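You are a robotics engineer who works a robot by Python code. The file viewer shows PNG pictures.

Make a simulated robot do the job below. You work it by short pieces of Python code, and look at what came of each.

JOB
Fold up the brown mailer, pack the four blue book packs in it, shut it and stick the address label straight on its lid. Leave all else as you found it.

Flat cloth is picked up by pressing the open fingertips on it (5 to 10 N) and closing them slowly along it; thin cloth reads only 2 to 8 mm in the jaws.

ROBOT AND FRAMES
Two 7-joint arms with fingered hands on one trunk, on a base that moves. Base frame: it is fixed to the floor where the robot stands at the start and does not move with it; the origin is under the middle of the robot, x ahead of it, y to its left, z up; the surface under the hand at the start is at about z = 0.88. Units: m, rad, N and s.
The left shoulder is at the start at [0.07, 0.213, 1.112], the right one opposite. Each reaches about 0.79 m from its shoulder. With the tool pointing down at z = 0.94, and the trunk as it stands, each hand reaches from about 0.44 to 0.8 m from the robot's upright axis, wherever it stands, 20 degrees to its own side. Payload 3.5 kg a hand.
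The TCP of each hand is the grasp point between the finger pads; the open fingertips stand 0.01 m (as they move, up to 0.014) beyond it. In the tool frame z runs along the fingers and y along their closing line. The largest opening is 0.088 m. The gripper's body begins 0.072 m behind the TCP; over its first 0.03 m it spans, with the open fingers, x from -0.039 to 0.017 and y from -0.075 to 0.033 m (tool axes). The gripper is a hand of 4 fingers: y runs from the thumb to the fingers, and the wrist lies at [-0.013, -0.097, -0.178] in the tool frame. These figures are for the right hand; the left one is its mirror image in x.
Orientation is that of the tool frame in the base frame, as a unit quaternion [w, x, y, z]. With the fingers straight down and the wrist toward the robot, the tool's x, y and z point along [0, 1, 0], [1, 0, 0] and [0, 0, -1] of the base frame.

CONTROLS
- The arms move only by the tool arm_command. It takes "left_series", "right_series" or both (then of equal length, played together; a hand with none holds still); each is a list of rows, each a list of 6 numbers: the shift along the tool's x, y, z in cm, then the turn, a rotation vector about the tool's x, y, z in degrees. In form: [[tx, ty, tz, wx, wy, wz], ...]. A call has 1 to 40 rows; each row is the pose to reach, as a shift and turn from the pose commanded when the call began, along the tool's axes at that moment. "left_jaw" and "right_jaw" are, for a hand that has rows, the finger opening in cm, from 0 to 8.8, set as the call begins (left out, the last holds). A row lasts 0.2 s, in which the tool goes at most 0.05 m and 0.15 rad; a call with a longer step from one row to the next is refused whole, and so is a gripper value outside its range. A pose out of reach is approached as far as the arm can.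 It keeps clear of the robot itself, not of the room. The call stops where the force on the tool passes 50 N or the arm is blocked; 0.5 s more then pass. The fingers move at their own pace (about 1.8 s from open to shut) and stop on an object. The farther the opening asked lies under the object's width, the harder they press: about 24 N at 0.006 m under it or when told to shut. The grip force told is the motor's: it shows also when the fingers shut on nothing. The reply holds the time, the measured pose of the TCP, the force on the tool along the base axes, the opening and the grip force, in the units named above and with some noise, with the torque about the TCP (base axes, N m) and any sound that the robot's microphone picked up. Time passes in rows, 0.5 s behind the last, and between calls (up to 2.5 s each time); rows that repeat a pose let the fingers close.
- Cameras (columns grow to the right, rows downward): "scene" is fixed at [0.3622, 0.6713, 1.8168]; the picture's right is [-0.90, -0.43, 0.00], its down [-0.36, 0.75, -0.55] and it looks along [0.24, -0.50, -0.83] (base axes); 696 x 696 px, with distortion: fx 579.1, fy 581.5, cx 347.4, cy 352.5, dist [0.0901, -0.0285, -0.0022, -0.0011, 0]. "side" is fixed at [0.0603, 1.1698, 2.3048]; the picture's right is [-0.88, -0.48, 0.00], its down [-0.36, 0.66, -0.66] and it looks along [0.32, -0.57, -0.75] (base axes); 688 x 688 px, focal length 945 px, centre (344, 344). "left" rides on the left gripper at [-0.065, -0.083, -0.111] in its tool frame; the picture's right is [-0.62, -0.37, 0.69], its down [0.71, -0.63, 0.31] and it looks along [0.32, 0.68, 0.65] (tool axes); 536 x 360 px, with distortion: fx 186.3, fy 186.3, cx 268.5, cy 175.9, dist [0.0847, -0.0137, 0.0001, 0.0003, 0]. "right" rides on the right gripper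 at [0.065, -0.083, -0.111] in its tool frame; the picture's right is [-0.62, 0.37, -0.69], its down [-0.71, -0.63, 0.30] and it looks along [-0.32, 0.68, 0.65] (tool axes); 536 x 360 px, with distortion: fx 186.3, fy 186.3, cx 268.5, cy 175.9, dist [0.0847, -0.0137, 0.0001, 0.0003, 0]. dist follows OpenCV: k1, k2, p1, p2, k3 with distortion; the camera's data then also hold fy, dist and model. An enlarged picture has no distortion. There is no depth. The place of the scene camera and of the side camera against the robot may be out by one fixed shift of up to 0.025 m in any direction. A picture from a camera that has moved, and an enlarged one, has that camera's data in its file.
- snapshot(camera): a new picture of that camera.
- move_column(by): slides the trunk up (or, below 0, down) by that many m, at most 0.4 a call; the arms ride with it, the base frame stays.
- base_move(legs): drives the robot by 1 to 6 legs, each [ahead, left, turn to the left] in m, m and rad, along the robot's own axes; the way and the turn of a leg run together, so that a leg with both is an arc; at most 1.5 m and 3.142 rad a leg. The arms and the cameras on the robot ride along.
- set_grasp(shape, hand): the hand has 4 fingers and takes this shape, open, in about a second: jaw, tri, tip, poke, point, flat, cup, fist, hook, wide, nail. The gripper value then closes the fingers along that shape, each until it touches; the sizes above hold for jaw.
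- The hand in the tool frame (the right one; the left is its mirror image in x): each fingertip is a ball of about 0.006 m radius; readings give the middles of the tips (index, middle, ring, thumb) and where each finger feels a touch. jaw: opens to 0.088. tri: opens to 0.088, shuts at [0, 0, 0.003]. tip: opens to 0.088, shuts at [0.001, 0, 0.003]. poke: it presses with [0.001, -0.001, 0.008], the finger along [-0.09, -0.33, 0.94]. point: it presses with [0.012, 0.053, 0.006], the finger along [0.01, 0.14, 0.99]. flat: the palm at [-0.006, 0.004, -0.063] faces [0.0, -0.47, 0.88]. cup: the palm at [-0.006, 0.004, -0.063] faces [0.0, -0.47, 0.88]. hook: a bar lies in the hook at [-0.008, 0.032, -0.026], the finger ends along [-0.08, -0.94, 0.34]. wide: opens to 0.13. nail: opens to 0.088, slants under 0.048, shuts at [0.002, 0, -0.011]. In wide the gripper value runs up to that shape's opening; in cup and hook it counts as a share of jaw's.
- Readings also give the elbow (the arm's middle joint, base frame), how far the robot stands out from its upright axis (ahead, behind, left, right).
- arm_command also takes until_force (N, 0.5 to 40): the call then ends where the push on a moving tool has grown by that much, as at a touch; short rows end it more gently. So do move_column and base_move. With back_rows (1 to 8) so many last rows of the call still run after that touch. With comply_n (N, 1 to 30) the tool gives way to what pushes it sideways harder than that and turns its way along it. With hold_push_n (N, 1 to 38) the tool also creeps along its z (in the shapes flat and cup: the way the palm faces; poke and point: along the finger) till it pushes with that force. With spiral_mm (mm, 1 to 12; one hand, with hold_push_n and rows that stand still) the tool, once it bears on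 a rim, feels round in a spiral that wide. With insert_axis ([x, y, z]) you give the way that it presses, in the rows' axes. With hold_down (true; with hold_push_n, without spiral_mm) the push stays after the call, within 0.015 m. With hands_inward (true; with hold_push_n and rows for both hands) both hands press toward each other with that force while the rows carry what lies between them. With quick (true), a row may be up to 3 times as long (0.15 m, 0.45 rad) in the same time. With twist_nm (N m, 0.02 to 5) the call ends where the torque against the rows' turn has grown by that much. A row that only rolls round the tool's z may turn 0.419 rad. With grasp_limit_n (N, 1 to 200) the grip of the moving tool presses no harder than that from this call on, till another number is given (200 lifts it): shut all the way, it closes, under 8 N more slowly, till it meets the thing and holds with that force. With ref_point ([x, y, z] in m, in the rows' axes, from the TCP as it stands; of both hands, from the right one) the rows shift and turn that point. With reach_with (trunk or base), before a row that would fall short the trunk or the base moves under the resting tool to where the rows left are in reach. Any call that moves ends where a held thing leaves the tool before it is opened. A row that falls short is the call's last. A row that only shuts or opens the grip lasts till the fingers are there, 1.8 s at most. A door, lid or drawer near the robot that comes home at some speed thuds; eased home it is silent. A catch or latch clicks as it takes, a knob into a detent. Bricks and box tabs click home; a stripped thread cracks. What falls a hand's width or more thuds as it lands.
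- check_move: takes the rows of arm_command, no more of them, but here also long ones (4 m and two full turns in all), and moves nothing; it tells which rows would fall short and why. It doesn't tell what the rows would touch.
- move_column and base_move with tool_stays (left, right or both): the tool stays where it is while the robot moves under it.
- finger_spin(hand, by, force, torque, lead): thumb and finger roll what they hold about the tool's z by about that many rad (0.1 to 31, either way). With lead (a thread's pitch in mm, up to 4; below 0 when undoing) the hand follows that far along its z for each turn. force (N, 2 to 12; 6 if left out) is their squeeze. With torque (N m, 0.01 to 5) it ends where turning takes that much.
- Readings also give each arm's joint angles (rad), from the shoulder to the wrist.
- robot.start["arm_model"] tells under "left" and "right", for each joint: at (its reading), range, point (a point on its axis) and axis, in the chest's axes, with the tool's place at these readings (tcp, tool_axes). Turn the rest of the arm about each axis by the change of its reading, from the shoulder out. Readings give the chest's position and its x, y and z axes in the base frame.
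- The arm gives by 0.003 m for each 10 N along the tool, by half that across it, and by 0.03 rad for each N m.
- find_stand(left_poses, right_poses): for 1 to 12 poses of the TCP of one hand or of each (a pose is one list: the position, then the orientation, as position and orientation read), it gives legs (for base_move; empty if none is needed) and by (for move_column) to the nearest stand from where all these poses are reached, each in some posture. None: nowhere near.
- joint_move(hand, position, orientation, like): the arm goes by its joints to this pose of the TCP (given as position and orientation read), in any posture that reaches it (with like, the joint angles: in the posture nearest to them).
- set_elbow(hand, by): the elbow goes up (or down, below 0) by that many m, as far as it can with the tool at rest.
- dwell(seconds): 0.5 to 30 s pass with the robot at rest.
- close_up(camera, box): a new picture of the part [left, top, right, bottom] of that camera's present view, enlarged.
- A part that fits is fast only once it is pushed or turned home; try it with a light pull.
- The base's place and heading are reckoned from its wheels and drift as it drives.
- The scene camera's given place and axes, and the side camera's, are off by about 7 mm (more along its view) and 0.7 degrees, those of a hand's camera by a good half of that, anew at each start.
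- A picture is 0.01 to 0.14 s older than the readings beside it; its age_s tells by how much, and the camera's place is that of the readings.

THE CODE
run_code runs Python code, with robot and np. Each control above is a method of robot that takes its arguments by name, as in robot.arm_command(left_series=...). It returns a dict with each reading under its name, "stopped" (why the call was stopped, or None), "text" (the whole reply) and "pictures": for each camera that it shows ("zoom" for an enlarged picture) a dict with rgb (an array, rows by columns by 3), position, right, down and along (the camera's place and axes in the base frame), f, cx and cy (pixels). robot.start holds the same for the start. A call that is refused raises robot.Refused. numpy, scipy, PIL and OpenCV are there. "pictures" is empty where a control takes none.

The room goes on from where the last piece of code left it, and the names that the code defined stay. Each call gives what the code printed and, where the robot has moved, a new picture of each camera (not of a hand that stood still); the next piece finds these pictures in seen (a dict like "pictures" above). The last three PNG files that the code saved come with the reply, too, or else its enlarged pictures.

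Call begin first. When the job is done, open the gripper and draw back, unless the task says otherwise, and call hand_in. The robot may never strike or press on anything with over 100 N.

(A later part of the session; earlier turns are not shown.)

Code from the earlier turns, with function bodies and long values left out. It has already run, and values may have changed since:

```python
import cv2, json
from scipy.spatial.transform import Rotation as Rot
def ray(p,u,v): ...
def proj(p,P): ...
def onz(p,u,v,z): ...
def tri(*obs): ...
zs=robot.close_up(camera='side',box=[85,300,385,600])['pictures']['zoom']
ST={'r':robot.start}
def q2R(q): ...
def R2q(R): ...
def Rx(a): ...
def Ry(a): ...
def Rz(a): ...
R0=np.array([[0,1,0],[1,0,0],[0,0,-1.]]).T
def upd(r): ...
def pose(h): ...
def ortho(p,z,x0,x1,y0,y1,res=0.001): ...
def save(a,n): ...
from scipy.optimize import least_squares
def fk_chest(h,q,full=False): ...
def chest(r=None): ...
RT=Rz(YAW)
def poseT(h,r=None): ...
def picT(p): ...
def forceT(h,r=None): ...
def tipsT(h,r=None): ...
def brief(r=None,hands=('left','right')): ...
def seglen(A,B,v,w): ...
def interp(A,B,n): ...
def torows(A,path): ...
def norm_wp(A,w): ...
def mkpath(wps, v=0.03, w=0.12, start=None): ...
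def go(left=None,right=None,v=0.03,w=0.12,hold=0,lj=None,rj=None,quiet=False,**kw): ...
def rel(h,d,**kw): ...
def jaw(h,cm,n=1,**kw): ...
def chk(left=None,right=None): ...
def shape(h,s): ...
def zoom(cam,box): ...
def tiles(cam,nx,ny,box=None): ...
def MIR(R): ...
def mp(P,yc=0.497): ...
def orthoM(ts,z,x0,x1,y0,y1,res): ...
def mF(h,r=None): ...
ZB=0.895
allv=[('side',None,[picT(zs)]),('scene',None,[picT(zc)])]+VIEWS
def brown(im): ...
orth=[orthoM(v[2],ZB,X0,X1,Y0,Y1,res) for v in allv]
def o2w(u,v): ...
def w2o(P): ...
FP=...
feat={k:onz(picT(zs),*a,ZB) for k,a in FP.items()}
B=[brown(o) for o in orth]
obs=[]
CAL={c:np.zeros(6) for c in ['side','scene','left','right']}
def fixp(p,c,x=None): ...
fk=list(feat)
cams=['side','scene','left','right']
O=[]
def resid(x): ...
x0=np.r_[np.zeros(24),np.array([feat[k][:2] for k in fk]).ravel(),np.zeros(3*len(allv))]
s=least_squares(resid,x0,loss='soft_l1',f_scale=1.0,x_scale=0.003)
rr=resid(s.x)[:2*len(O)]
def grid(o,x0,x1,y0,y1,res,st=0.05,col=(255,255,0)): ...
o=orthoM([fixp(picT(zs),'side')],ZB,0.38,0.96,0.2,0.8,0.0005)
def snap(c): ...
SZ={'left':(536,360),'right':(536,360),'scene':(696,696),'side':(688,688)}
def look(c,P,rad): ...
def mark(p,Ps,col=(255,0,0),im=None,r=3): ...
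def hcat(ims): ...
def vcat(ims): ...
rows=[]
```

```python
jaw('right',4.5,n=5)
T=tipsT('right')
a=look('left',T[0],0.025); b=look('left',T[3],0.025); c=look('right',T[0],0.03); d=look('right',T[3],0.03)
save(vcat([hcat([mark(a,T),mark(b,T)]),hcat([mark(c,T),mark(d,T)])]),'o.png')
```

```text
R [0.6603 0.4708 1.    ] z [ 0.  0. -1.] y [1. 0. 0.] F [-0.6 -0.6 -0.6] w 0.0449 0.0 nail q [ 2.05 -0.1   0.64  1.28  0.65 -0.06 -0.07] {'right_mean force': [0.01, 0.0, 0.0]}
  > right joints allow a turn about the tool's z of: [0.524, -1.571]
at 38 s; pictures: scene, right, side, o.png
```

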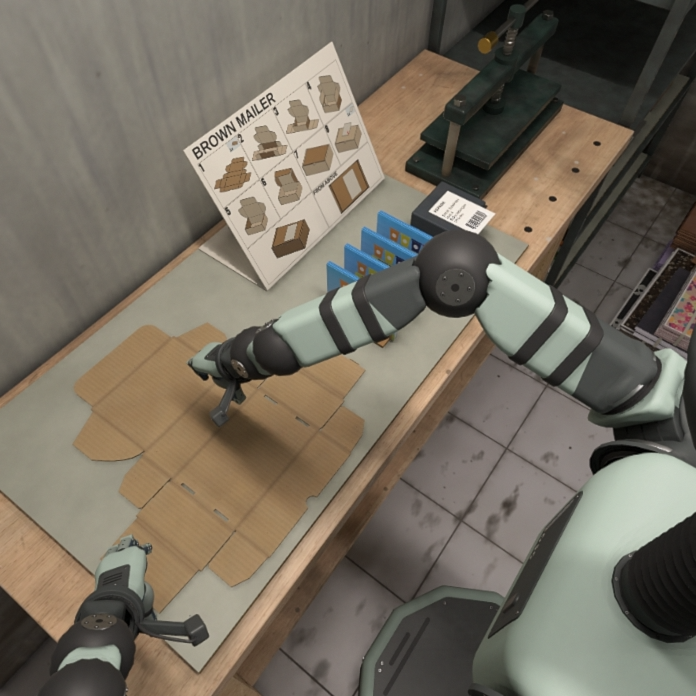

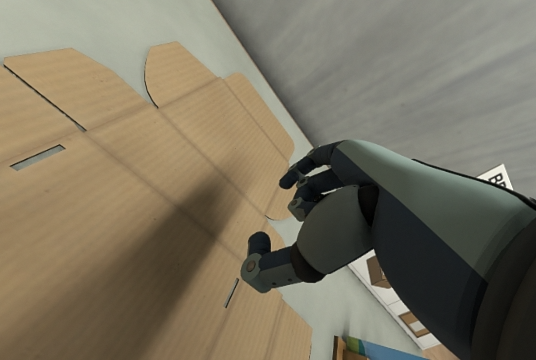

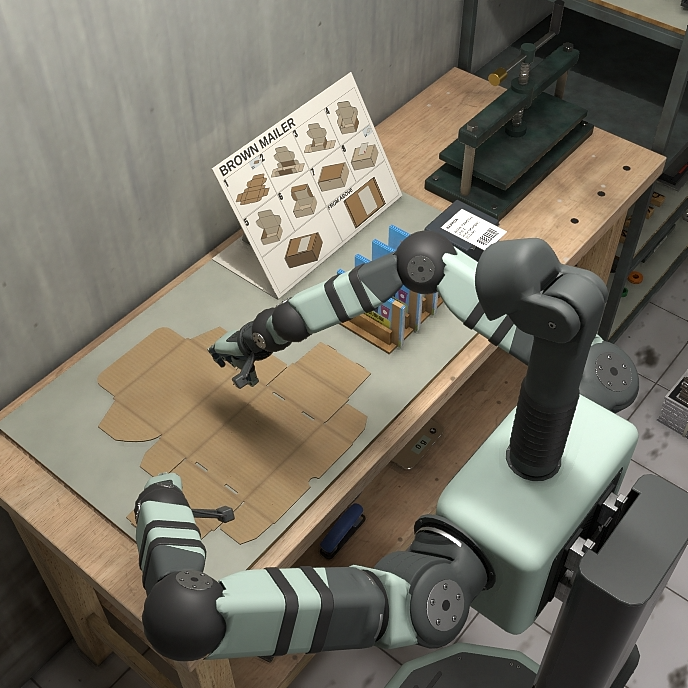

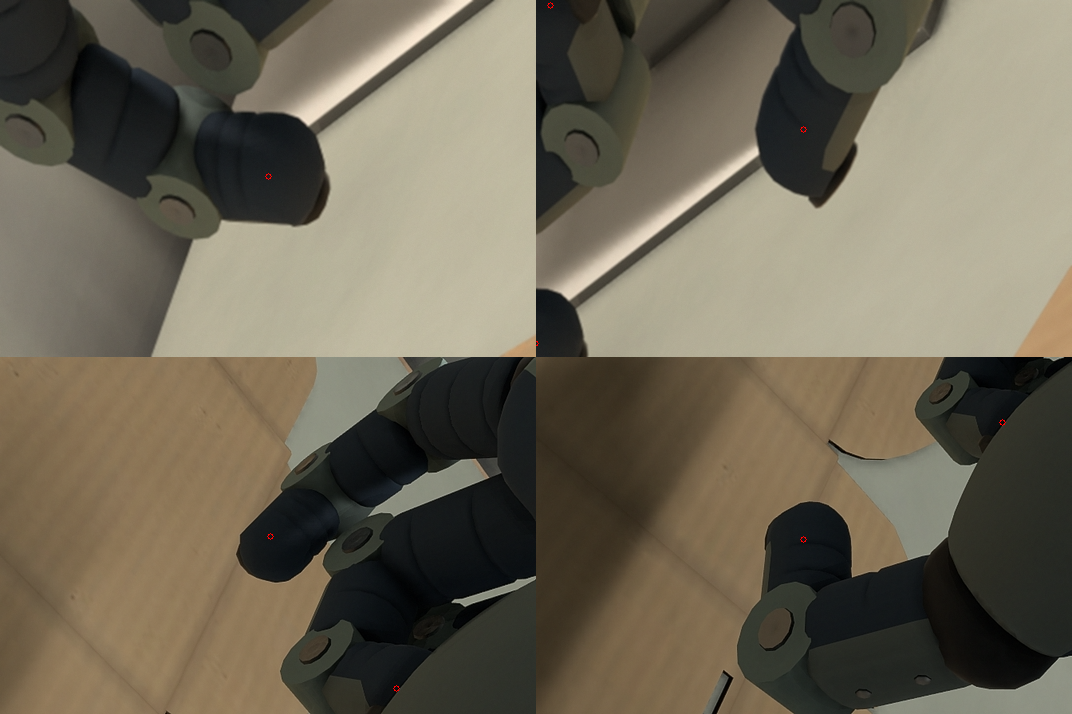

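```python
def at(pt_tool,Pw,R): return (np.array(Pw,float)-R@np.array(pt_tool,float),R)
TH=np.array([0.0012,-0.0281,-0.0112])
Rr=Rz(10)@Ry(-12)@R0
chk(right=[([0.55,0.40,1.0],Rr),at(TH,[0.435,0.42,0.95],Rr),at(TH,[0.435,0.42,0.905],Rr),at(TH,[0.52,0.42,0.97],Rr)])
for yaw in (-45,-60,-90):
    Rl=Rz(yaw)@R0
    chk(left=[([0.62,0.60,1.0],Rl),([0.62,0.58,0.905],Rl)])
```

```text
every row is in reach
right fingertips at the last pose, as now bent (base frame): [[0.644, 0.315, 0.981], [0.606, 0.308, 1.002], [0.603, 0.294, 1.009], [0.587, 0.315, 0.97]]
every row is in reach
left fingertips at the last pose, as now bent (base frame): [[0.738, 0.415, 0.903], [0.75, 0.422, 0.902], [0.762, 0.43, 0.905], [0.686, 0.5, 0.904]]
every row is in reach
left fingertips at the last pose, as now bent (base frame): [[0.726, 0.411, 0.903], [0.739, 0.414, 0.902], [0.753, 0.419, 0.905], [0.698, 0.506, 0.904]]
every row is in reach
left fingertips at the last pose, as now bent (base frame): [[0.7, 0.411, 0.903], [0.714, 0.408, 0.902], [0.728, 0.405, 0.905], [0.724, 0.508, 0.904]]
at 38 s; pictures: scene, side
```

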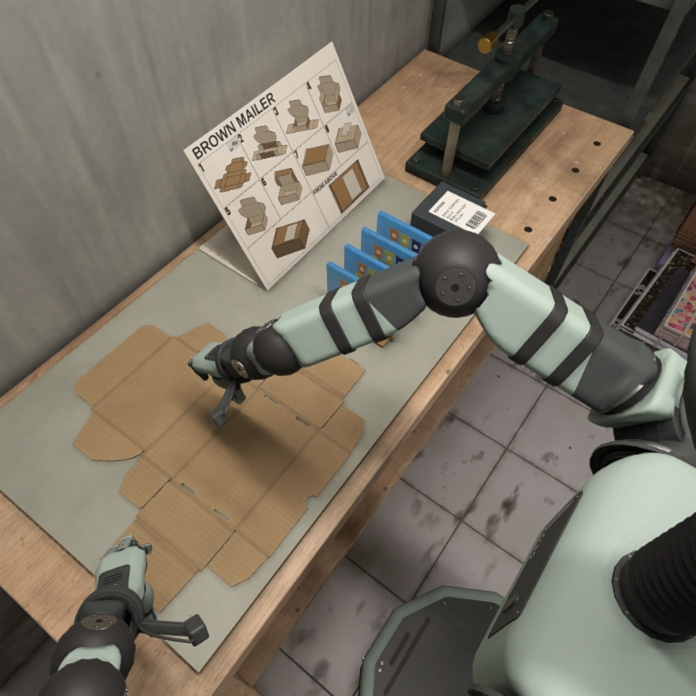

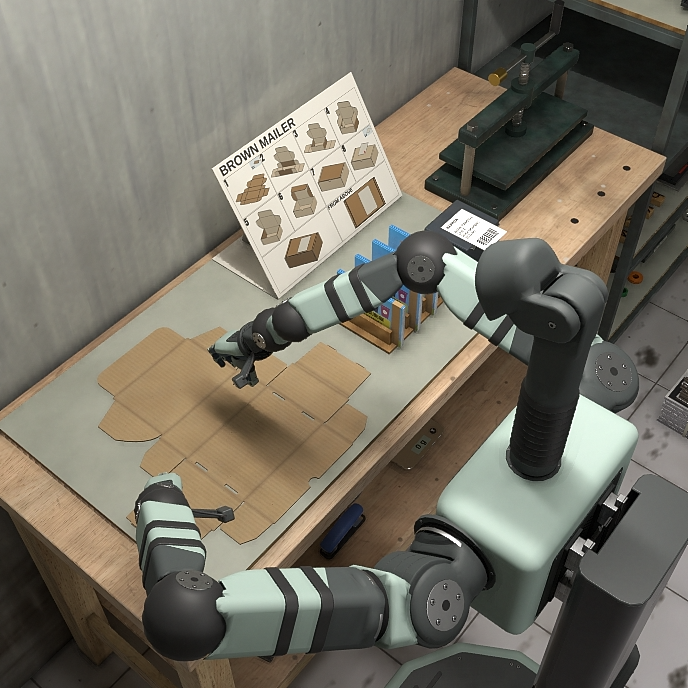

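```python
def brief(r=None,hands=('left','right')):
    r=r or ST['r']
    for h in hands:
        if h+'_position' not in r: continue
        P,R=poseT(h,r)
        ex={k[len(h)+1:]:v for k,v in r.items() if k.startswith(h) and ('touch' in k or 'feel' in k)}
        F=(RT.T@np.array(r[h+'_mean force'])) if h+'_mean force' in r else forceT(h,r)
        print(h[0].upper(),P,'z',R[:,2].round(2),'y',R[:,1].round(2),'Fm' if h+'_mean force' in r else 'F',F.round(1),'w',r[h+'_grip_width'],r[h+'_grip_force'],r[h+'_shape'],'q',np.round(r[h+'_joint angles'],2),ex or '')
    known=('t:','left_','right_','trunk travel','robot x','stands out','chest ','at ','left joints allow','right joints allow')
    for l in r['text'].split('\n'):
        if l.strip() and not l.startswith(known): print('  >',l)
def goto(h,P,R,fix=True,**kw):
    r=go(**{h:[(P,R)]},**kw,quiet=True)
    if fix and not r['stopped']:
        r=go(**{h:[(P,R)]},quiet=True,hold=1)
    brief(r,(h,)); return r
def press(h,N,n=6):
    r=upd(robot.arm_command(**{h+'_series':[[0]*6]*n},hold_push_n=N,hold_down=True)); brief(r,(h,)); return r
Rr=Ry(-10)@R0
Rl=Rz(-60)@R0
go(right=[([0.55,0.40,1.0],Rr),at(TH,[0.438,0.425,0.93],Rr)])
go(left=[([0.605,0.565,1.0],Rl),([0.605,0.565,0.915],Rl)],lj=5)
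go(left=[([0.605,0.565,0.895],Rl)],v=0.002,until_force=3)
press('left',10)
goto('right',*at(TH,[0.438,0.425,0.915],Rr))
go(right=[at(TH,[0.438,0.425,0.895],Rr)],v=0.001,until_force=2)
print(tipsT('right'))
T=tipsT('right')
a=look('right',T[3],0.04); b=look('side',T[3],0.06); c=look('scene',T[3],0.06)
save(hcat([mark(a,T),mark(b,T),mark(c,T)]),'o.png')
```

```text
R [0.4667 0.4234 0.9249] z [ 0.17  0.   -0.99] y [0.99 0.   0.17] F [ 0.1 -0.4 -0.3] w 0.0449 0.1 nail q [ 2.05 -0.16  0.64  2.2   1.01  0.76  0.74] 
L [0.6021 0.5629 0.9154] z [-0. -0. -1.] y [ 0.5  -0.87  0.  ] F [-0.2 -0.2  0.5] w 0.0502 0.0 jaw q [ 1.84  0.32  0.62  1.4   0.08 -0.27 -1.28] 
L [0.6068 0.5636 0.9048] z [-0. -0. -1.] y [ 0.5  -0.87  0.  ] F [-0.9  0.5  1.1] w 0.0507 0.0 jaw q [ 1.81  0.31  0.62  1.36  0.06 -0.28 -1.29] {'touch': [None, [0.007, 0.0299, 0.0095], None, None]}
  > stopped in row 8 (left hand): the force on the tool changed by as much as was asked; the commanded pose now lies on the row's line, as far along as the tool got
L [0.6077 0.5636 0.9042] z [ 0.   -0.01 -1.  ] y [ 0.5  -0.87  0.01] Fm [-1.1  0.5  9. ] w 0.0501 0.1 jaw q [ 1.81  0.3   0.62  1.35  0.05 -0.28 -1.29] {'touch': [[-0.0079, 0.0325, 0.01], [0.0064, 0.0305, 0.01], None, [-0.0029, -0.0368, 0.0087]]}
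R [0.468  0.4233 0.9082] z [ 0.18  0.   -0.98] y [ 0.98 -0.    0.18] F [0.8 0.7 0.1] w 0.0449 0.0 nail q [ 1.99 -0.19  0.62  2.16  1.02  0.79  0.76] 
R [0.4657 0.4232 0.892 ] z [ 0.17 -0.   -0.99] y [ 0.99 -0.01  0.17] F [-0.7  0.7  1.5] w 0.0447 0.1 nail q [ 1.94 -0.2   0.6   2.12  1.02  0.81  0.74] {'touch': [None, None, None, [-0.0017, -0.0281, -0.0056]]}
  > stopped in row 19 (right hand): the force on the tool changed by as much as was asked; the commanded pose now lies on the row's line, as far along as the tool got
[[0.4934 0.4231 0.9069]
 [0.455  0.4161 0.9299]
 [0.4516 0.4018 0.9362]
 [0.4346 0.4237 0.8984]]
at 54 s; pictures: scene, right, left, side, o.png
```

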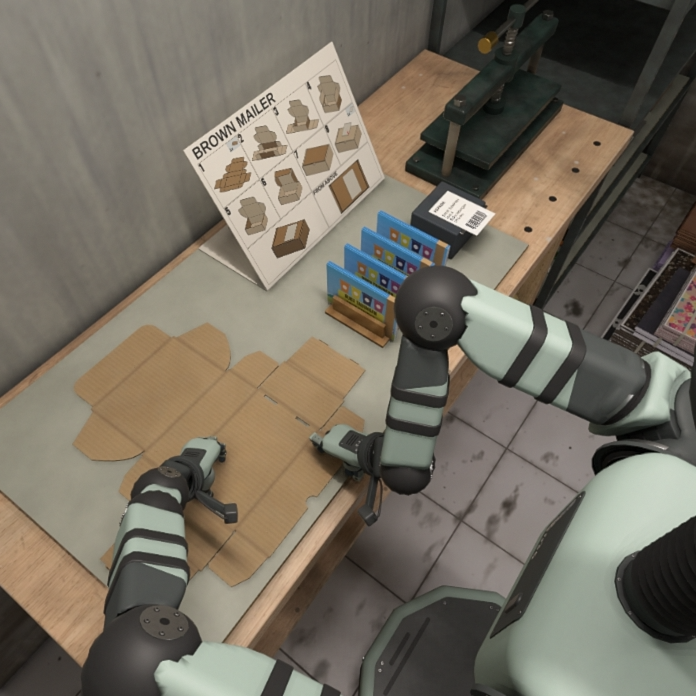

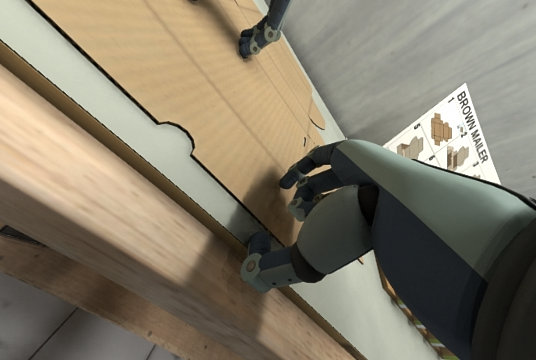

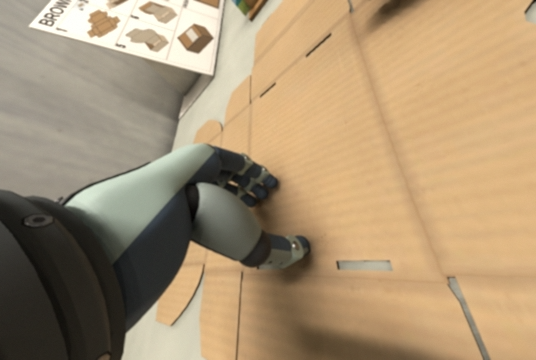

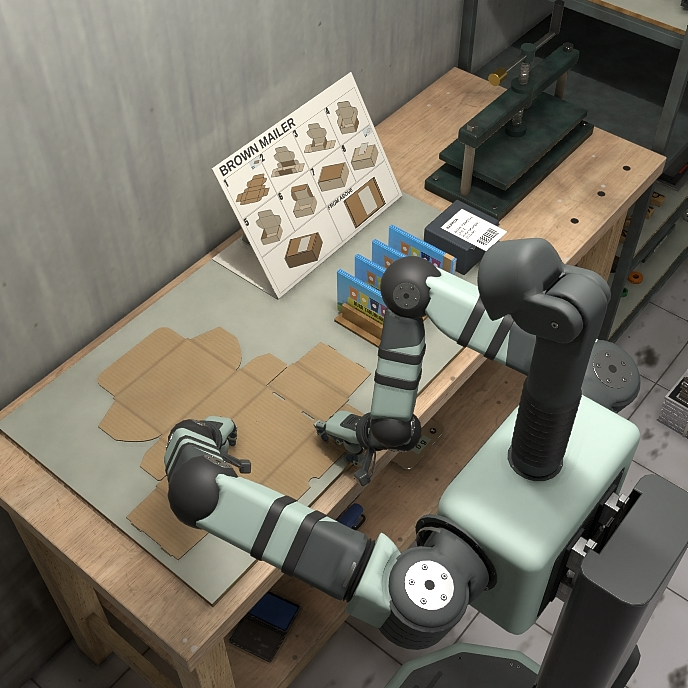

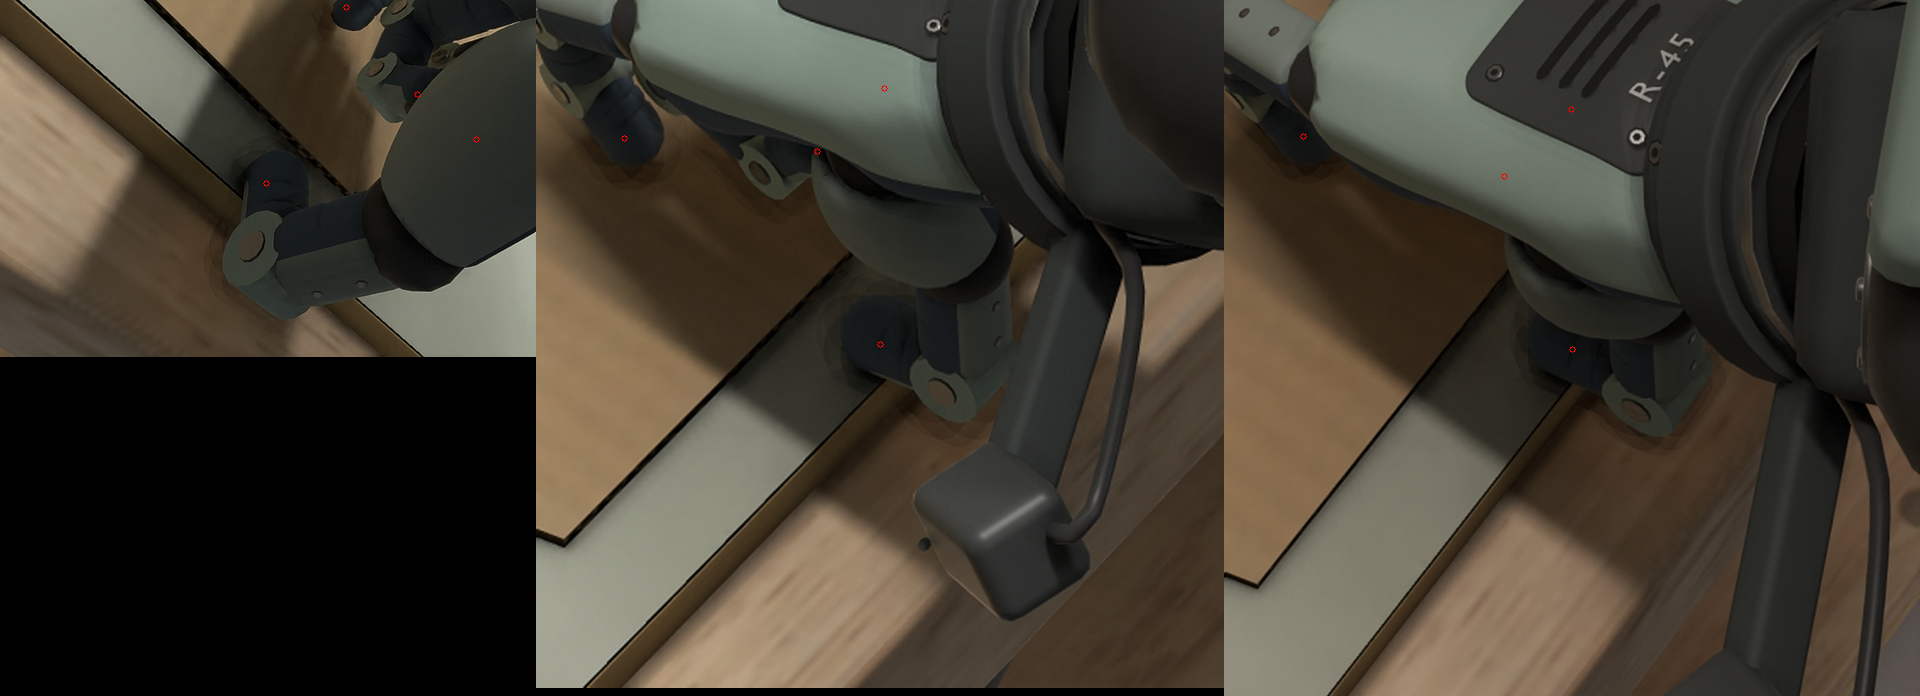

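```python
Rr=Ry(-5)@R0
goto('right',*at(TH,[0.441,0.425,0.906],Rr))
go(right=[at(TH,[0.441,0.425,0.895],Rr)],v=0.001,until_force=1.5)
print(tipsT('right')[[0,3]])
for i in range(5):
    P,R=poseT('right')
    rows=torows((P,R),[(P+np.array([0.001*k,0,0]),R) for k in (1,2,3,3,3)])
    r=upd(robot.arm_command(right_series=rows,hold_push_n=1.5)); brief(r,('right',)); print(tipsT('right')[[0,3]].ravel())
    if mF('right')[0]<-5: break
T=tipsT('right')
a=look('right',T[3],0.04); b=look('side',T[3],0.06)
save(hcat([mark(a,T),mark(b,T)]),'o.png')
```

```text
R [0.471  0.4256 0.8962] z [ 0.09  0.   -1.  ] y [1.   0.   0.09] F [-0.3 -0.3  0.7] w 0.0452 0.1 nail q [ 1.99 -0.11  0.61  2.11  0.86  0.71  0.55] 
R [0.47   0.4231 0.8894] z [ 0.09  0.   -1.  ] y [1.   0.   0.09] F [-0.8 -0.4  0. ] w 0.044 0.0 nail q [ 1.97 -0.12  0.6   2.1   0.86  0.72  0.55] {'touch': [None, None, None, [-0.0025, -0.0257, -0.0035]]}
  > stopped in row 9 (right hand): the force on the tool changed by as much as was asked; the commanded pose now lies on the row's line, as far along as the tool got
[[0.4988 0.4233 0.9021]
 [0.4396 0.4237 0.8975]]
R [0.4732 0.4228 0.892 ] z [ 0.09  0.   -1.  ] y [1.   0.   0.09] Fm [-0.7  0.1  1. ] w 0.0453 0.1 nail q [ 1.97 -0.12  0.6   2.09  0.85  0.72  0.53] {'touch': [None, None, None, [-0.0035, -0.0263, -0.0038]]}
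[0.502  0.423  0.9047 0.4417 0.4234 0.9007]
R [0.4764 0.4237 0.8917] z [ 0.09  0.   -1.  ] y [1.   0.   0.09] Fm [-0.1 -0.7  1. ] w 0.0451 0.1 nail q [ 1.97 -0.11  0.6   2.08  0.84  0.71  0.51] {'touch': [None, None, None, [-0.002, -0.0261, -0.0036]]}
[0.5052 0.4239 0.9044 0.446  0.424  0.8995]
R [0.478  0.4232 0.8913] z [ 0.09  0.   -1.  ] y [1.   0.   0.09] Fm [-1.1  0.2  1.2] w 0.0447 0.0 nail q [ 1.97 -0.1   0.59  2.07  0.83  0.71  0.5 ] {'touch': [None, None, None, [0.0006, -0.0247, -0.0069]]}
[0.5068 0.4234 0.904  0.4484 0.4244 0.9004]
R [0.4804 0.4231 0.8909] z [ 0.09  0.   -1.  ] y [1.   0.   0.09] Fm [-3.7 -0.2  1.8] w 0.0455 0.1 nail q [ 1.97 -0.1   0.59  2.06  0.82  0.7   0.48] {'touch': [None, None, None, [-0.0003, -0.0257, -0.0055]]}
[0.5092 0.4233 0.9036 0.4497 0.4234 0.8988]
R [0.4839 0.422  0.8911] z [ 0.09 -0.   -1.  ] y [1.   0.   0.09] Fm [-4.2 -1.1  1.3] w 0.0446 0.0 nail q [ 1.98 -0.09  0.59  2.05  0.8   0.7   0.47] {'touch': [None, None, None, [-0.0019, -0.0251, -0.0046]]}
[0.5127 0.4222 0.9038 0.4542 0.4213 0.9   ]
at 64 s; pictures: scene, right, left, side, o.png
```

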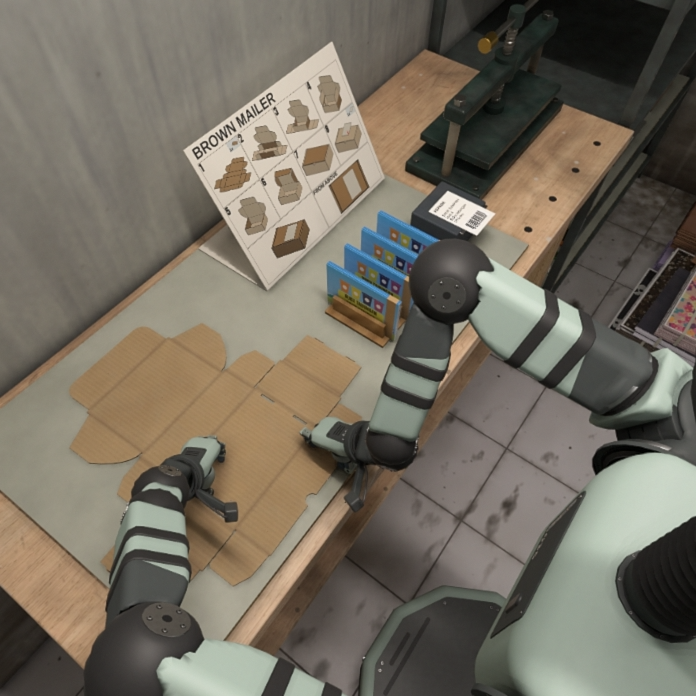

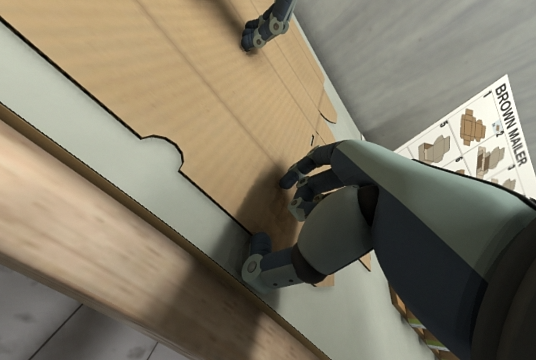

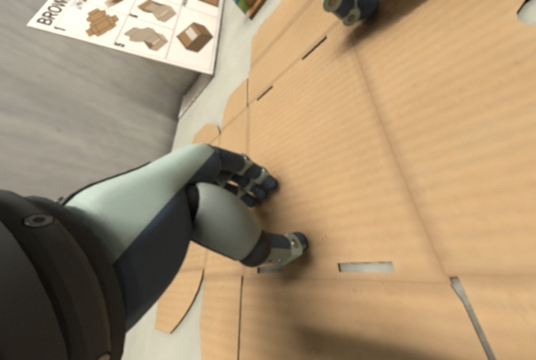

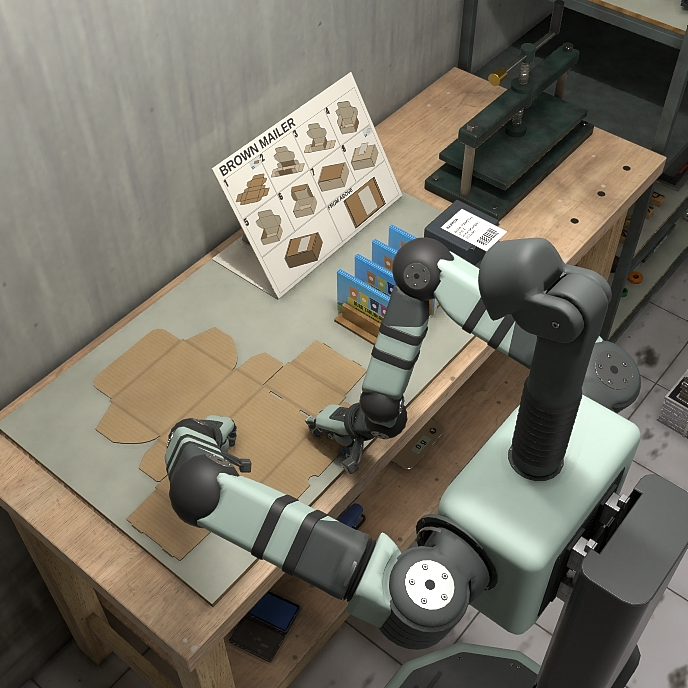

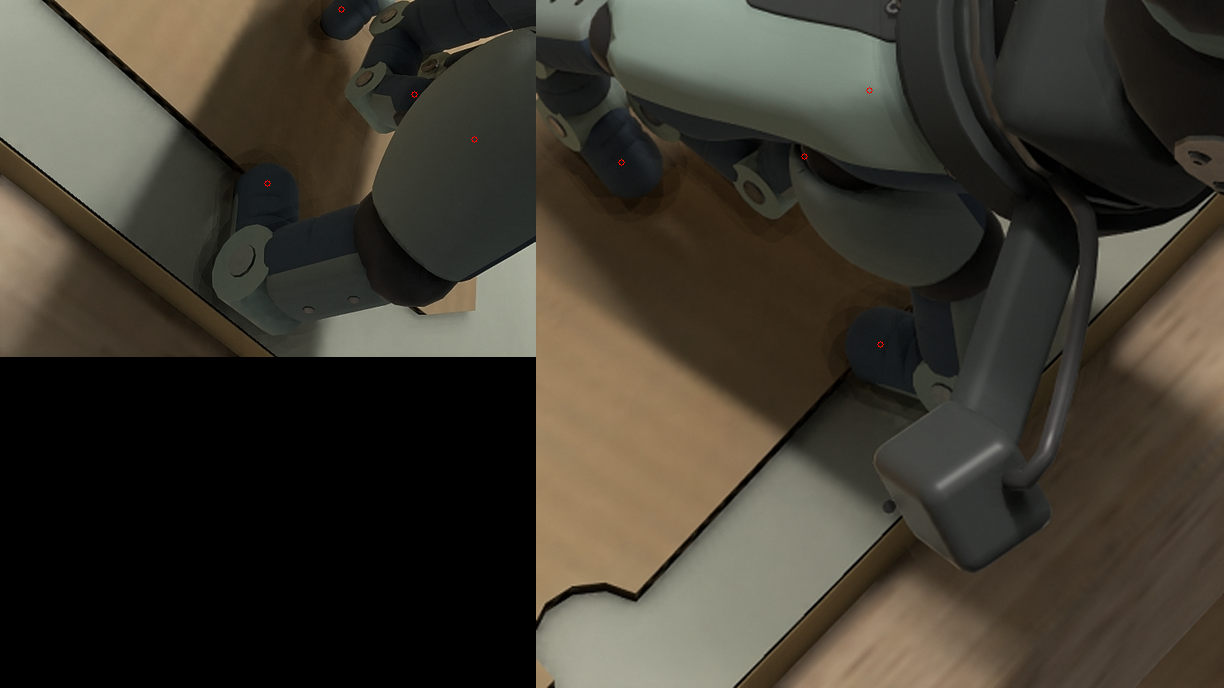

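```python
P,R=poseT('right')
r=go(right=[(P+[0.0003,0,0.004],R),(P+[0.0015,0,0.012],R)],v=0.002,hold=2)
T=tipsT('right'); print(T[3])
a=look('right',T[3],0.06); b=look('side',T[3],0.08)
save(hcat([mark(a,T),mark(b,T)]),'o.png')
```

```text
R [0.4851 0.4247 0.902 ] z [ 0.09  0.   -1.  ] y [1.   0.   0.09] Fm [-0.1 -0.   0.2] w 0.0445 0.0 nail q [ 2.01 -0.09  0.6   2.08  0.81  0.68  0.47] 
[0.4557 0.4255 0.9114]
at 67 s; pictures: scene, right, side, o.png
```

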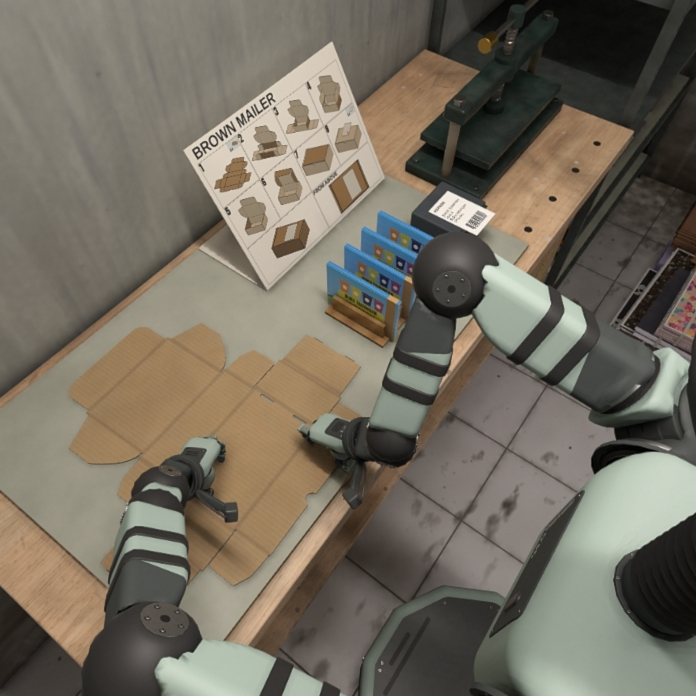

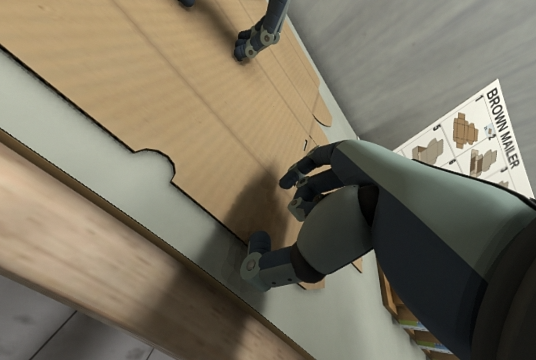

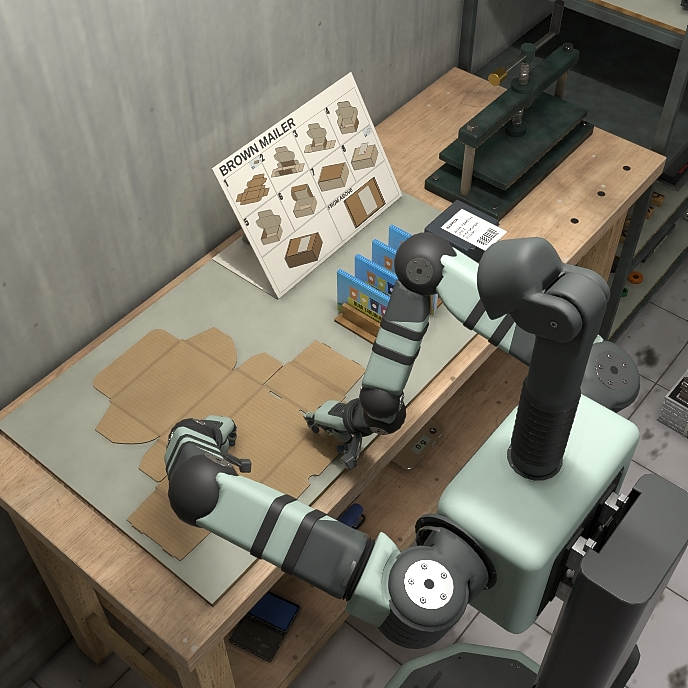

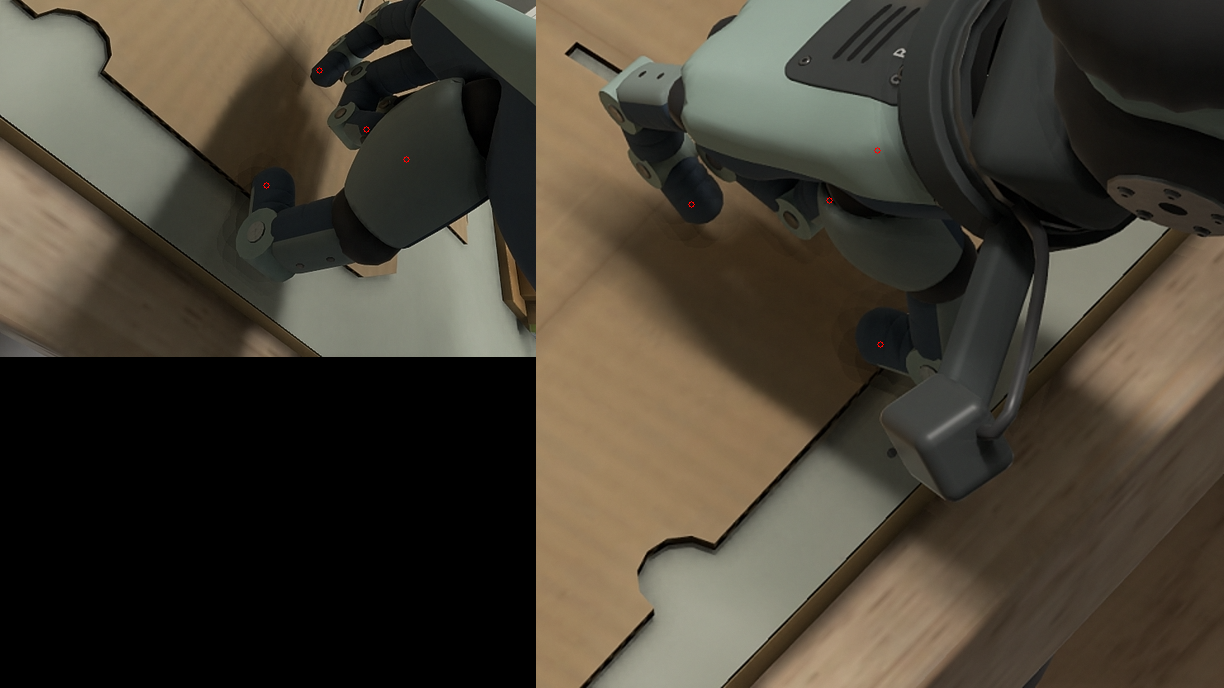

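```python
BA,BB=0.06875,0.1075
BX={'x':0.5922,'y':0.4995,'yaw':0.0,'z':ZB-0.001,'F':0,'B':0,'L':0,'T':0}
for s in 'lr':
    for k in ['eF','eB','S','R1','R2','D']: BX[k+s]=0
def Hm(axis,pt,deg):
    M=np.eye(4); R=Rot.from_rotvec(np.array(axis,float)*np.radians(deg)).as_matrix(); M[:3,:3]=R; M[:3,3]=np.array(pt)-R@np.array(pt); return M
xF=-BA-0.071; xB=BA+0.071; xL=xB+0.135; xT=xL+0.064
def frames(b=None):
    b=b or BX; W=np.eye(4); W[:3,:3]=Rz(b['yaw'])@Ry(b.get('pitch',0))@Rx(b.get('roll',0)); W[:3,3]=[b['x'],b['y'],b['z']]
    f={'base':W}
    f['F']=W@Hm([0,1,0],[-BA,0,0],b['F']); f['B']=W@Hm([0,-1,0],[BA,0,0],b['B'])
    f['L']=f['B']@Hm([0,-1,0],[xB,0,0],b['L']); f['T']=f['L']@Hm([0,-1,0],[xL,0,0],b['T'])
    for s,g in (('l',1),('r',-1)):
        f['eF'+s]=f['F']@Hm([g,0,0],[0,g*0.105,0],b['eF'+s]); f['eB'+s]=f['B']@Hm([g,0,0],[0,g*0.105,0],b['eB'+s])
        f['S'+s]=W@Hm([g,0,0],[0,g*BB,0],b['S'+s]); f['R1'+s]=f['S'+s]@Hm([g,0,0],[0,g*0.1795,0],b['R1'+s]); f['R2'+s]=f['R1'+s]@Hm([g,0,0],[0,g*0.1855,0],b['R2'+s])
        f['D'+s]=f['L']@Hm([g,0,0],[0,g*0.097,0],b['D'+s])
    return f
POLY={'base':[(-BA,-BB),(-BA,BB),(BA,BB),(BA,-BB)],
'F':[(-BA,-.105),(xF,-.105),(xF,-.011),(xF+.008,-.008),(xF+.011,0),(xF+.008,.008),(xF,.011),(xF,.105),(-BA,.105)],
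'B':[(BA,-.105),(xB,-.105),(xB,.105),(BA,.105)],'L':[(xB,-.097),(xL,-.097),(xL,.097),(xB,.097)],
'T':[(xL,-.0925),(xT-.02,-.0925),(xT-.006,-.087),(xT,-.073),(xT,.073),(xT-.006,.087),(xT-.02,.0925),(xL,.0925)]}
for s,g in (('l',1),('r',-1)):
    m=lambda L:[(x,g*y) for x,y in L]
    POLY['eF'+s]=m([(-BA-.003,.105),(-BA-.003,.166),(-BA-.007,.170),(-BA-.053,.170),(-BA-.066,.144),(-BA-.069,.105)])
    POLY['eB'+s]=m([(BA+.003,.105),(BA+.003,.166),(BA+.007,.170),(BA+.053,.170),(BA+.066,.144),(BA+.069,.105)])
    POLY['S'+s]=m([(-.0705,BB),(-.0705,.1795),(.0705,.1795),(.0705,BB)])
    POLY['R1'+s]=m([(-.0665,.1795),(-.0665,.1855),(.0665,.1855),(.0665,.1795)])
    POLY['R2'+s]=m([(-.0665,.1855),(-.0635,.255),(-.05,.255),(-.048,.258),(-.025,.258),(-.023,.255),(.023,.255),(.025,.258),(.048,.258),(.05,.255),(.0635,.255),(.0665,.1855)])
    POLY['D'+s]=m([(xB+.002,.097),(xB+.007,.113),(xB+.02,.130),(xB+.037,.144),(xB+.058,.159),(xB+.106,.159),(xB+.128,.097)])
def bp(k,x,y,z=0,b=None): return (frames(b)[k]@np.array([x,y,z,1.]))[:3]
def overlay(p,b=None,im=None,col=(0,255,255),keys=None):
    im=np.ascontiguousarray(p['rgb']).copy() if im is None else im; f=frames(b)
    for k,L in POLY.items():
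        if keys and k not in keys: continue
        L=np.array(L+[L[0]]); Q=np.vstack([np.linspace(L[i],L[i+1],6) for i in range(len(L)-1)])
        Pw=(f[k]@np.c_[Q,np.full(len(Q),0.0007),np.ones(len(Q))].T).T[:,:3]
        ok=(Pw-p['position'])@p['along']>0.25*np.linalg.norm(Pw-p['position'],axis=1); uv=proj(p,Pw)
        for i in range(len(uv)-1):
            if ok[i] and ok[i+1] and abs(uv[i:i+2]).max()<4000: cv2.line(im,tuple(int(round(a*8)) for a in uv[i]),tuple(int(round(a*8)) for a in uv[i+1]),col,1,cv2.LINE_AA,3)
    return im
def fitbox(obs,keys):
    # obs: (picture,(u,v),panel,(x,y))
    def f(x):
        b=dict(BX); b.update(zip(keys,x)); fr=frames(b)
        return np.concatenate([(proj(p,(fr[k]@np.array([q[0],q[1],0.0007,1]))[:3])[0]-uv)/p['f']*np.linalg.norm(p['position']-[b['x'],b['y'],0.93])*1000 for p,uv,k,q in obs])
    s=least_squares(f,[BX[k] for k in keys],x_scale=[0.001 if k in 'xyz' else 1 for k in keys]); BX.update(zip(keys,[float(a) for a in s.x]))
    print({k:round(BX[k],4) for k in keys},'res mm',s.fun.round(1))
def ZS(c='side',rad=0.27,P=None): return look(c,P if P is not None else [BX['x']+0.08,BX['y'],0.92],rad)
ps=ZS(); save(hcat([ps['rgb'],overlay(ps)]),'o.png')
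```

```text
at 67 s; pictures: o.png
```

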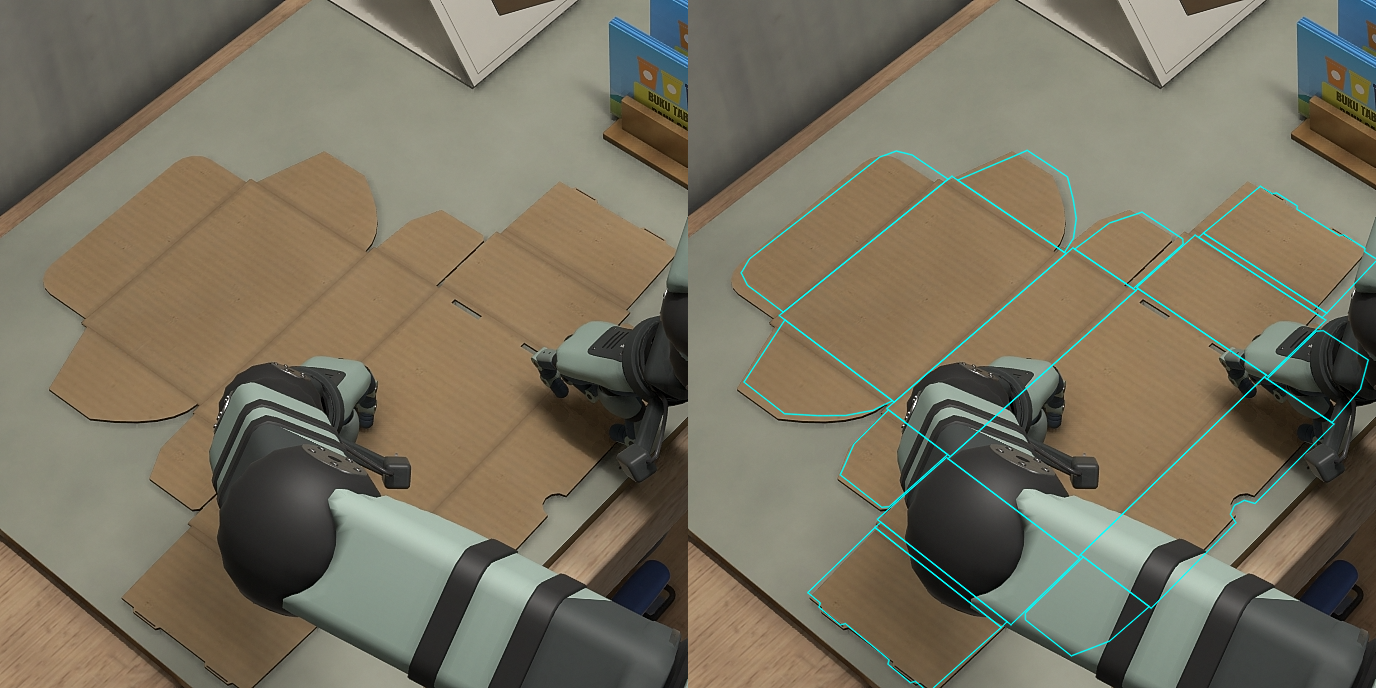

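```python
fitbox([(ps,(50,390),'Dl',(xB+.106,.159)),(ps,(324,152),'Dr',(xB+.106,-.159)),(ps,(561,182),'R2r',(.0635,-.255)),(ps,(122,599),'R2l',(.0635,.255)),(ps,(549,516),'F',(xF,.011)),(ps,(566,496),'F',(xF,-.011))],['x','y','yaw','F'])
pr=look('right',bp('F',xF,0.0),0.06)
save(hcat([overlay(ps),overlay(pr)]),'o.png')
```

```text
{'x': 0.5946, 'y': 0.5002, 'yaw': 1.8631, 'F': 1.6761} res mm [-0.4  0.3  1.1 -0.2 -0.7 -0.2 -0.1  0.  -0.4 -0.1  0.6  0.1]
at 67 s; pictures: o.png
```

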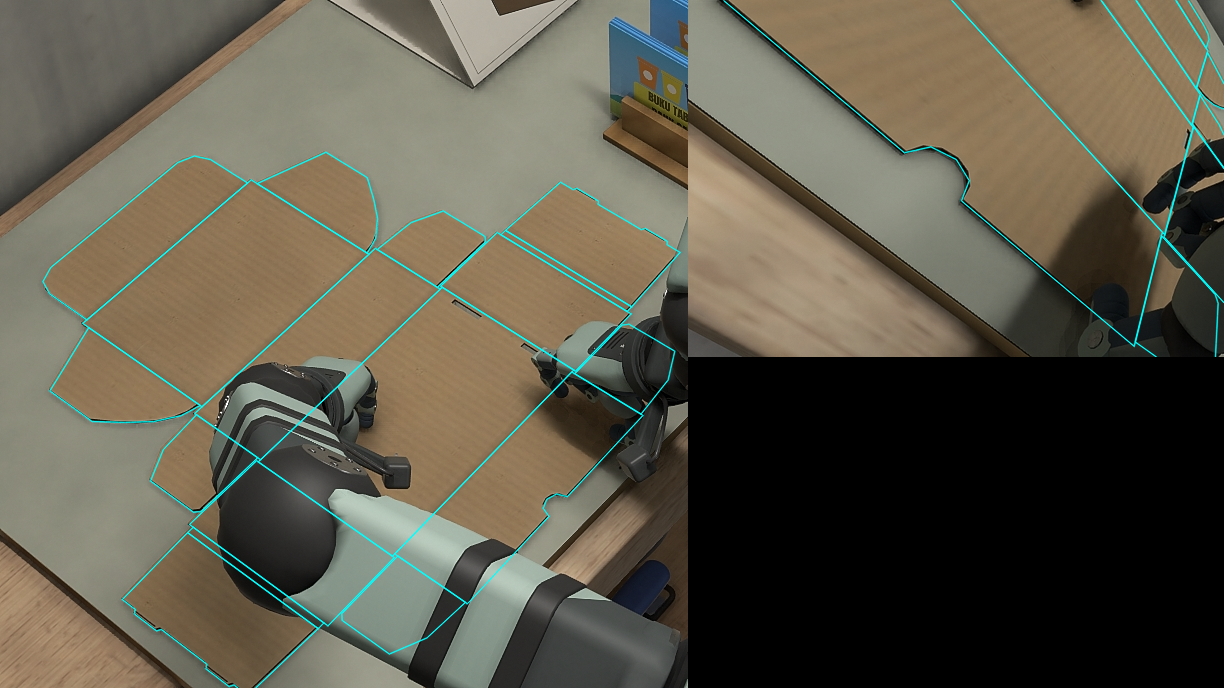

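```python
def step(h,d,n=2,**kw):
    P,R=poseT(h); d=np.array(d,float)
    rows=torows((P,R),[(P+d*k/n,R) for k in list(range(1,n+1))+[n,n]])
    r=upd(robot.arm_command(**{h+'_series':rows},**kw)); brief(r,(h,)); return r
Rr=Rz(2)@Ry(-5)@R0
goto('right',*at(TH,[0.445,0.44,0.908],Rr))
go(right=[at(TH,[0.445,0.44,0.895],Rr)],v=0.001,until_force=1.5)
for i in range(6):
    step('right',[0.0025,0,0],hold_push_n=1.5); print('   thumb',tipsT('right')[3])
    if mF('right')[0]<-2.3: break
T=tipsT('right')
a=look('right',T[3],0.04); b=look('side',T[3],0.06)
save(hcat([mark(a,T),mark(b,T)]),'o.png')
```

```text
R [0.4752 0.4398 0.8995] z [ 0.08  0.   -1.  ] y [1.   0.04 0.08] F [-0.1 -0.4 -0.4] w 0.0445 0.1 nail q [ 2.   -0.14  0.63  2.08  0.84  0.67  0.49] 
R [0.475  0.4407 0.8902] z [ 0.08  0.01 -1.  ] y [1.   0.04 0.08] F [1.  0.6 2. ] w 0.045 0.1 nail q [ 1.97 -0.14  0.61  2.06  0.83  0.7   0.49] {'touch': [None, None, None, [-0.0021, -0.0251, -0.0032]]}
  > stopped in row 11 (right hand): the force on the tool changed by as much as was asked; the commanded pose now lies on the row's line, as far along as the tool got
R [0.477  0.4412 0.8903] z [ 0.08  0.   -1.  ] y [1.   0.04 0.08] Fm [-0.4 -0.1  2. ] w 0.0461 0.1 nail q [ 1.97 -0.14  0.61  2.05  0.82  0.69  0.48] {'touch': [None, None, None, [-0.0029, -0.0272, -0.0042]]}
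   thumb [0.446  0.4398 0.8984]
R [0.4806 0.4412 0.8906] z [ 0.09  0.   -1.  ] y [1.   0.04 0.09] Fm [-0.3 -0.   1. ] w 0.0449 0.0 nail q [ 1.97 -0.14  0.61  2.04  0.81  0.69  0.47] {'touch': [None, None, None, [-0.0033, -0.026, -0.004]]}
   thumb [0.4515 0.4405 0.8993]
R [0.4835 0.4409 0.8903] z [ 0.08  0.   -1.  ] y [1.   0.04 0.08] Fm [-0.8 -0.5  1.2] w 0.0454 0.0 nail q [ 1.97 -0.13  0.61  2.03  0.8   0.68  0.45] {'touch': [None, None, None, [-0.0007, -0.0253, -0.0062]]}
   thumb [0.4545 0.4403 0.8991]
R [0.4842 0.4408 0.8895] z [ 0.09  0.01 -1.  ] y [1.   0.04 0.09] Fm [-2.   0.3  1.5] w 0.0458 0.1 nail q [ 1.97 -0.13  0.61  2.03  0.79  0.68  0.44] {'touch': [None, None, None, [-0.0005, -0.0262, -0.0057]]}
   thumb [0.4535 0.4393 0.8986]
R [0.4857 0.441  0.8914] z [ 0.08  0.   -1.  ] y [1.   0.04 0.08] Fm [-4.4 -0.8  1.6] w 0.0459 0.0 nail q [ 1.98 -0.13  0.6   2.02  0.78  0.67  0.43] {'touch': [None, None, None, [-0.0015, -0.0258, -0.0067]]}
   thumb [0.455  0.4395 0.9006]
at 76 s; pictures: scene, right, side, o.png
```

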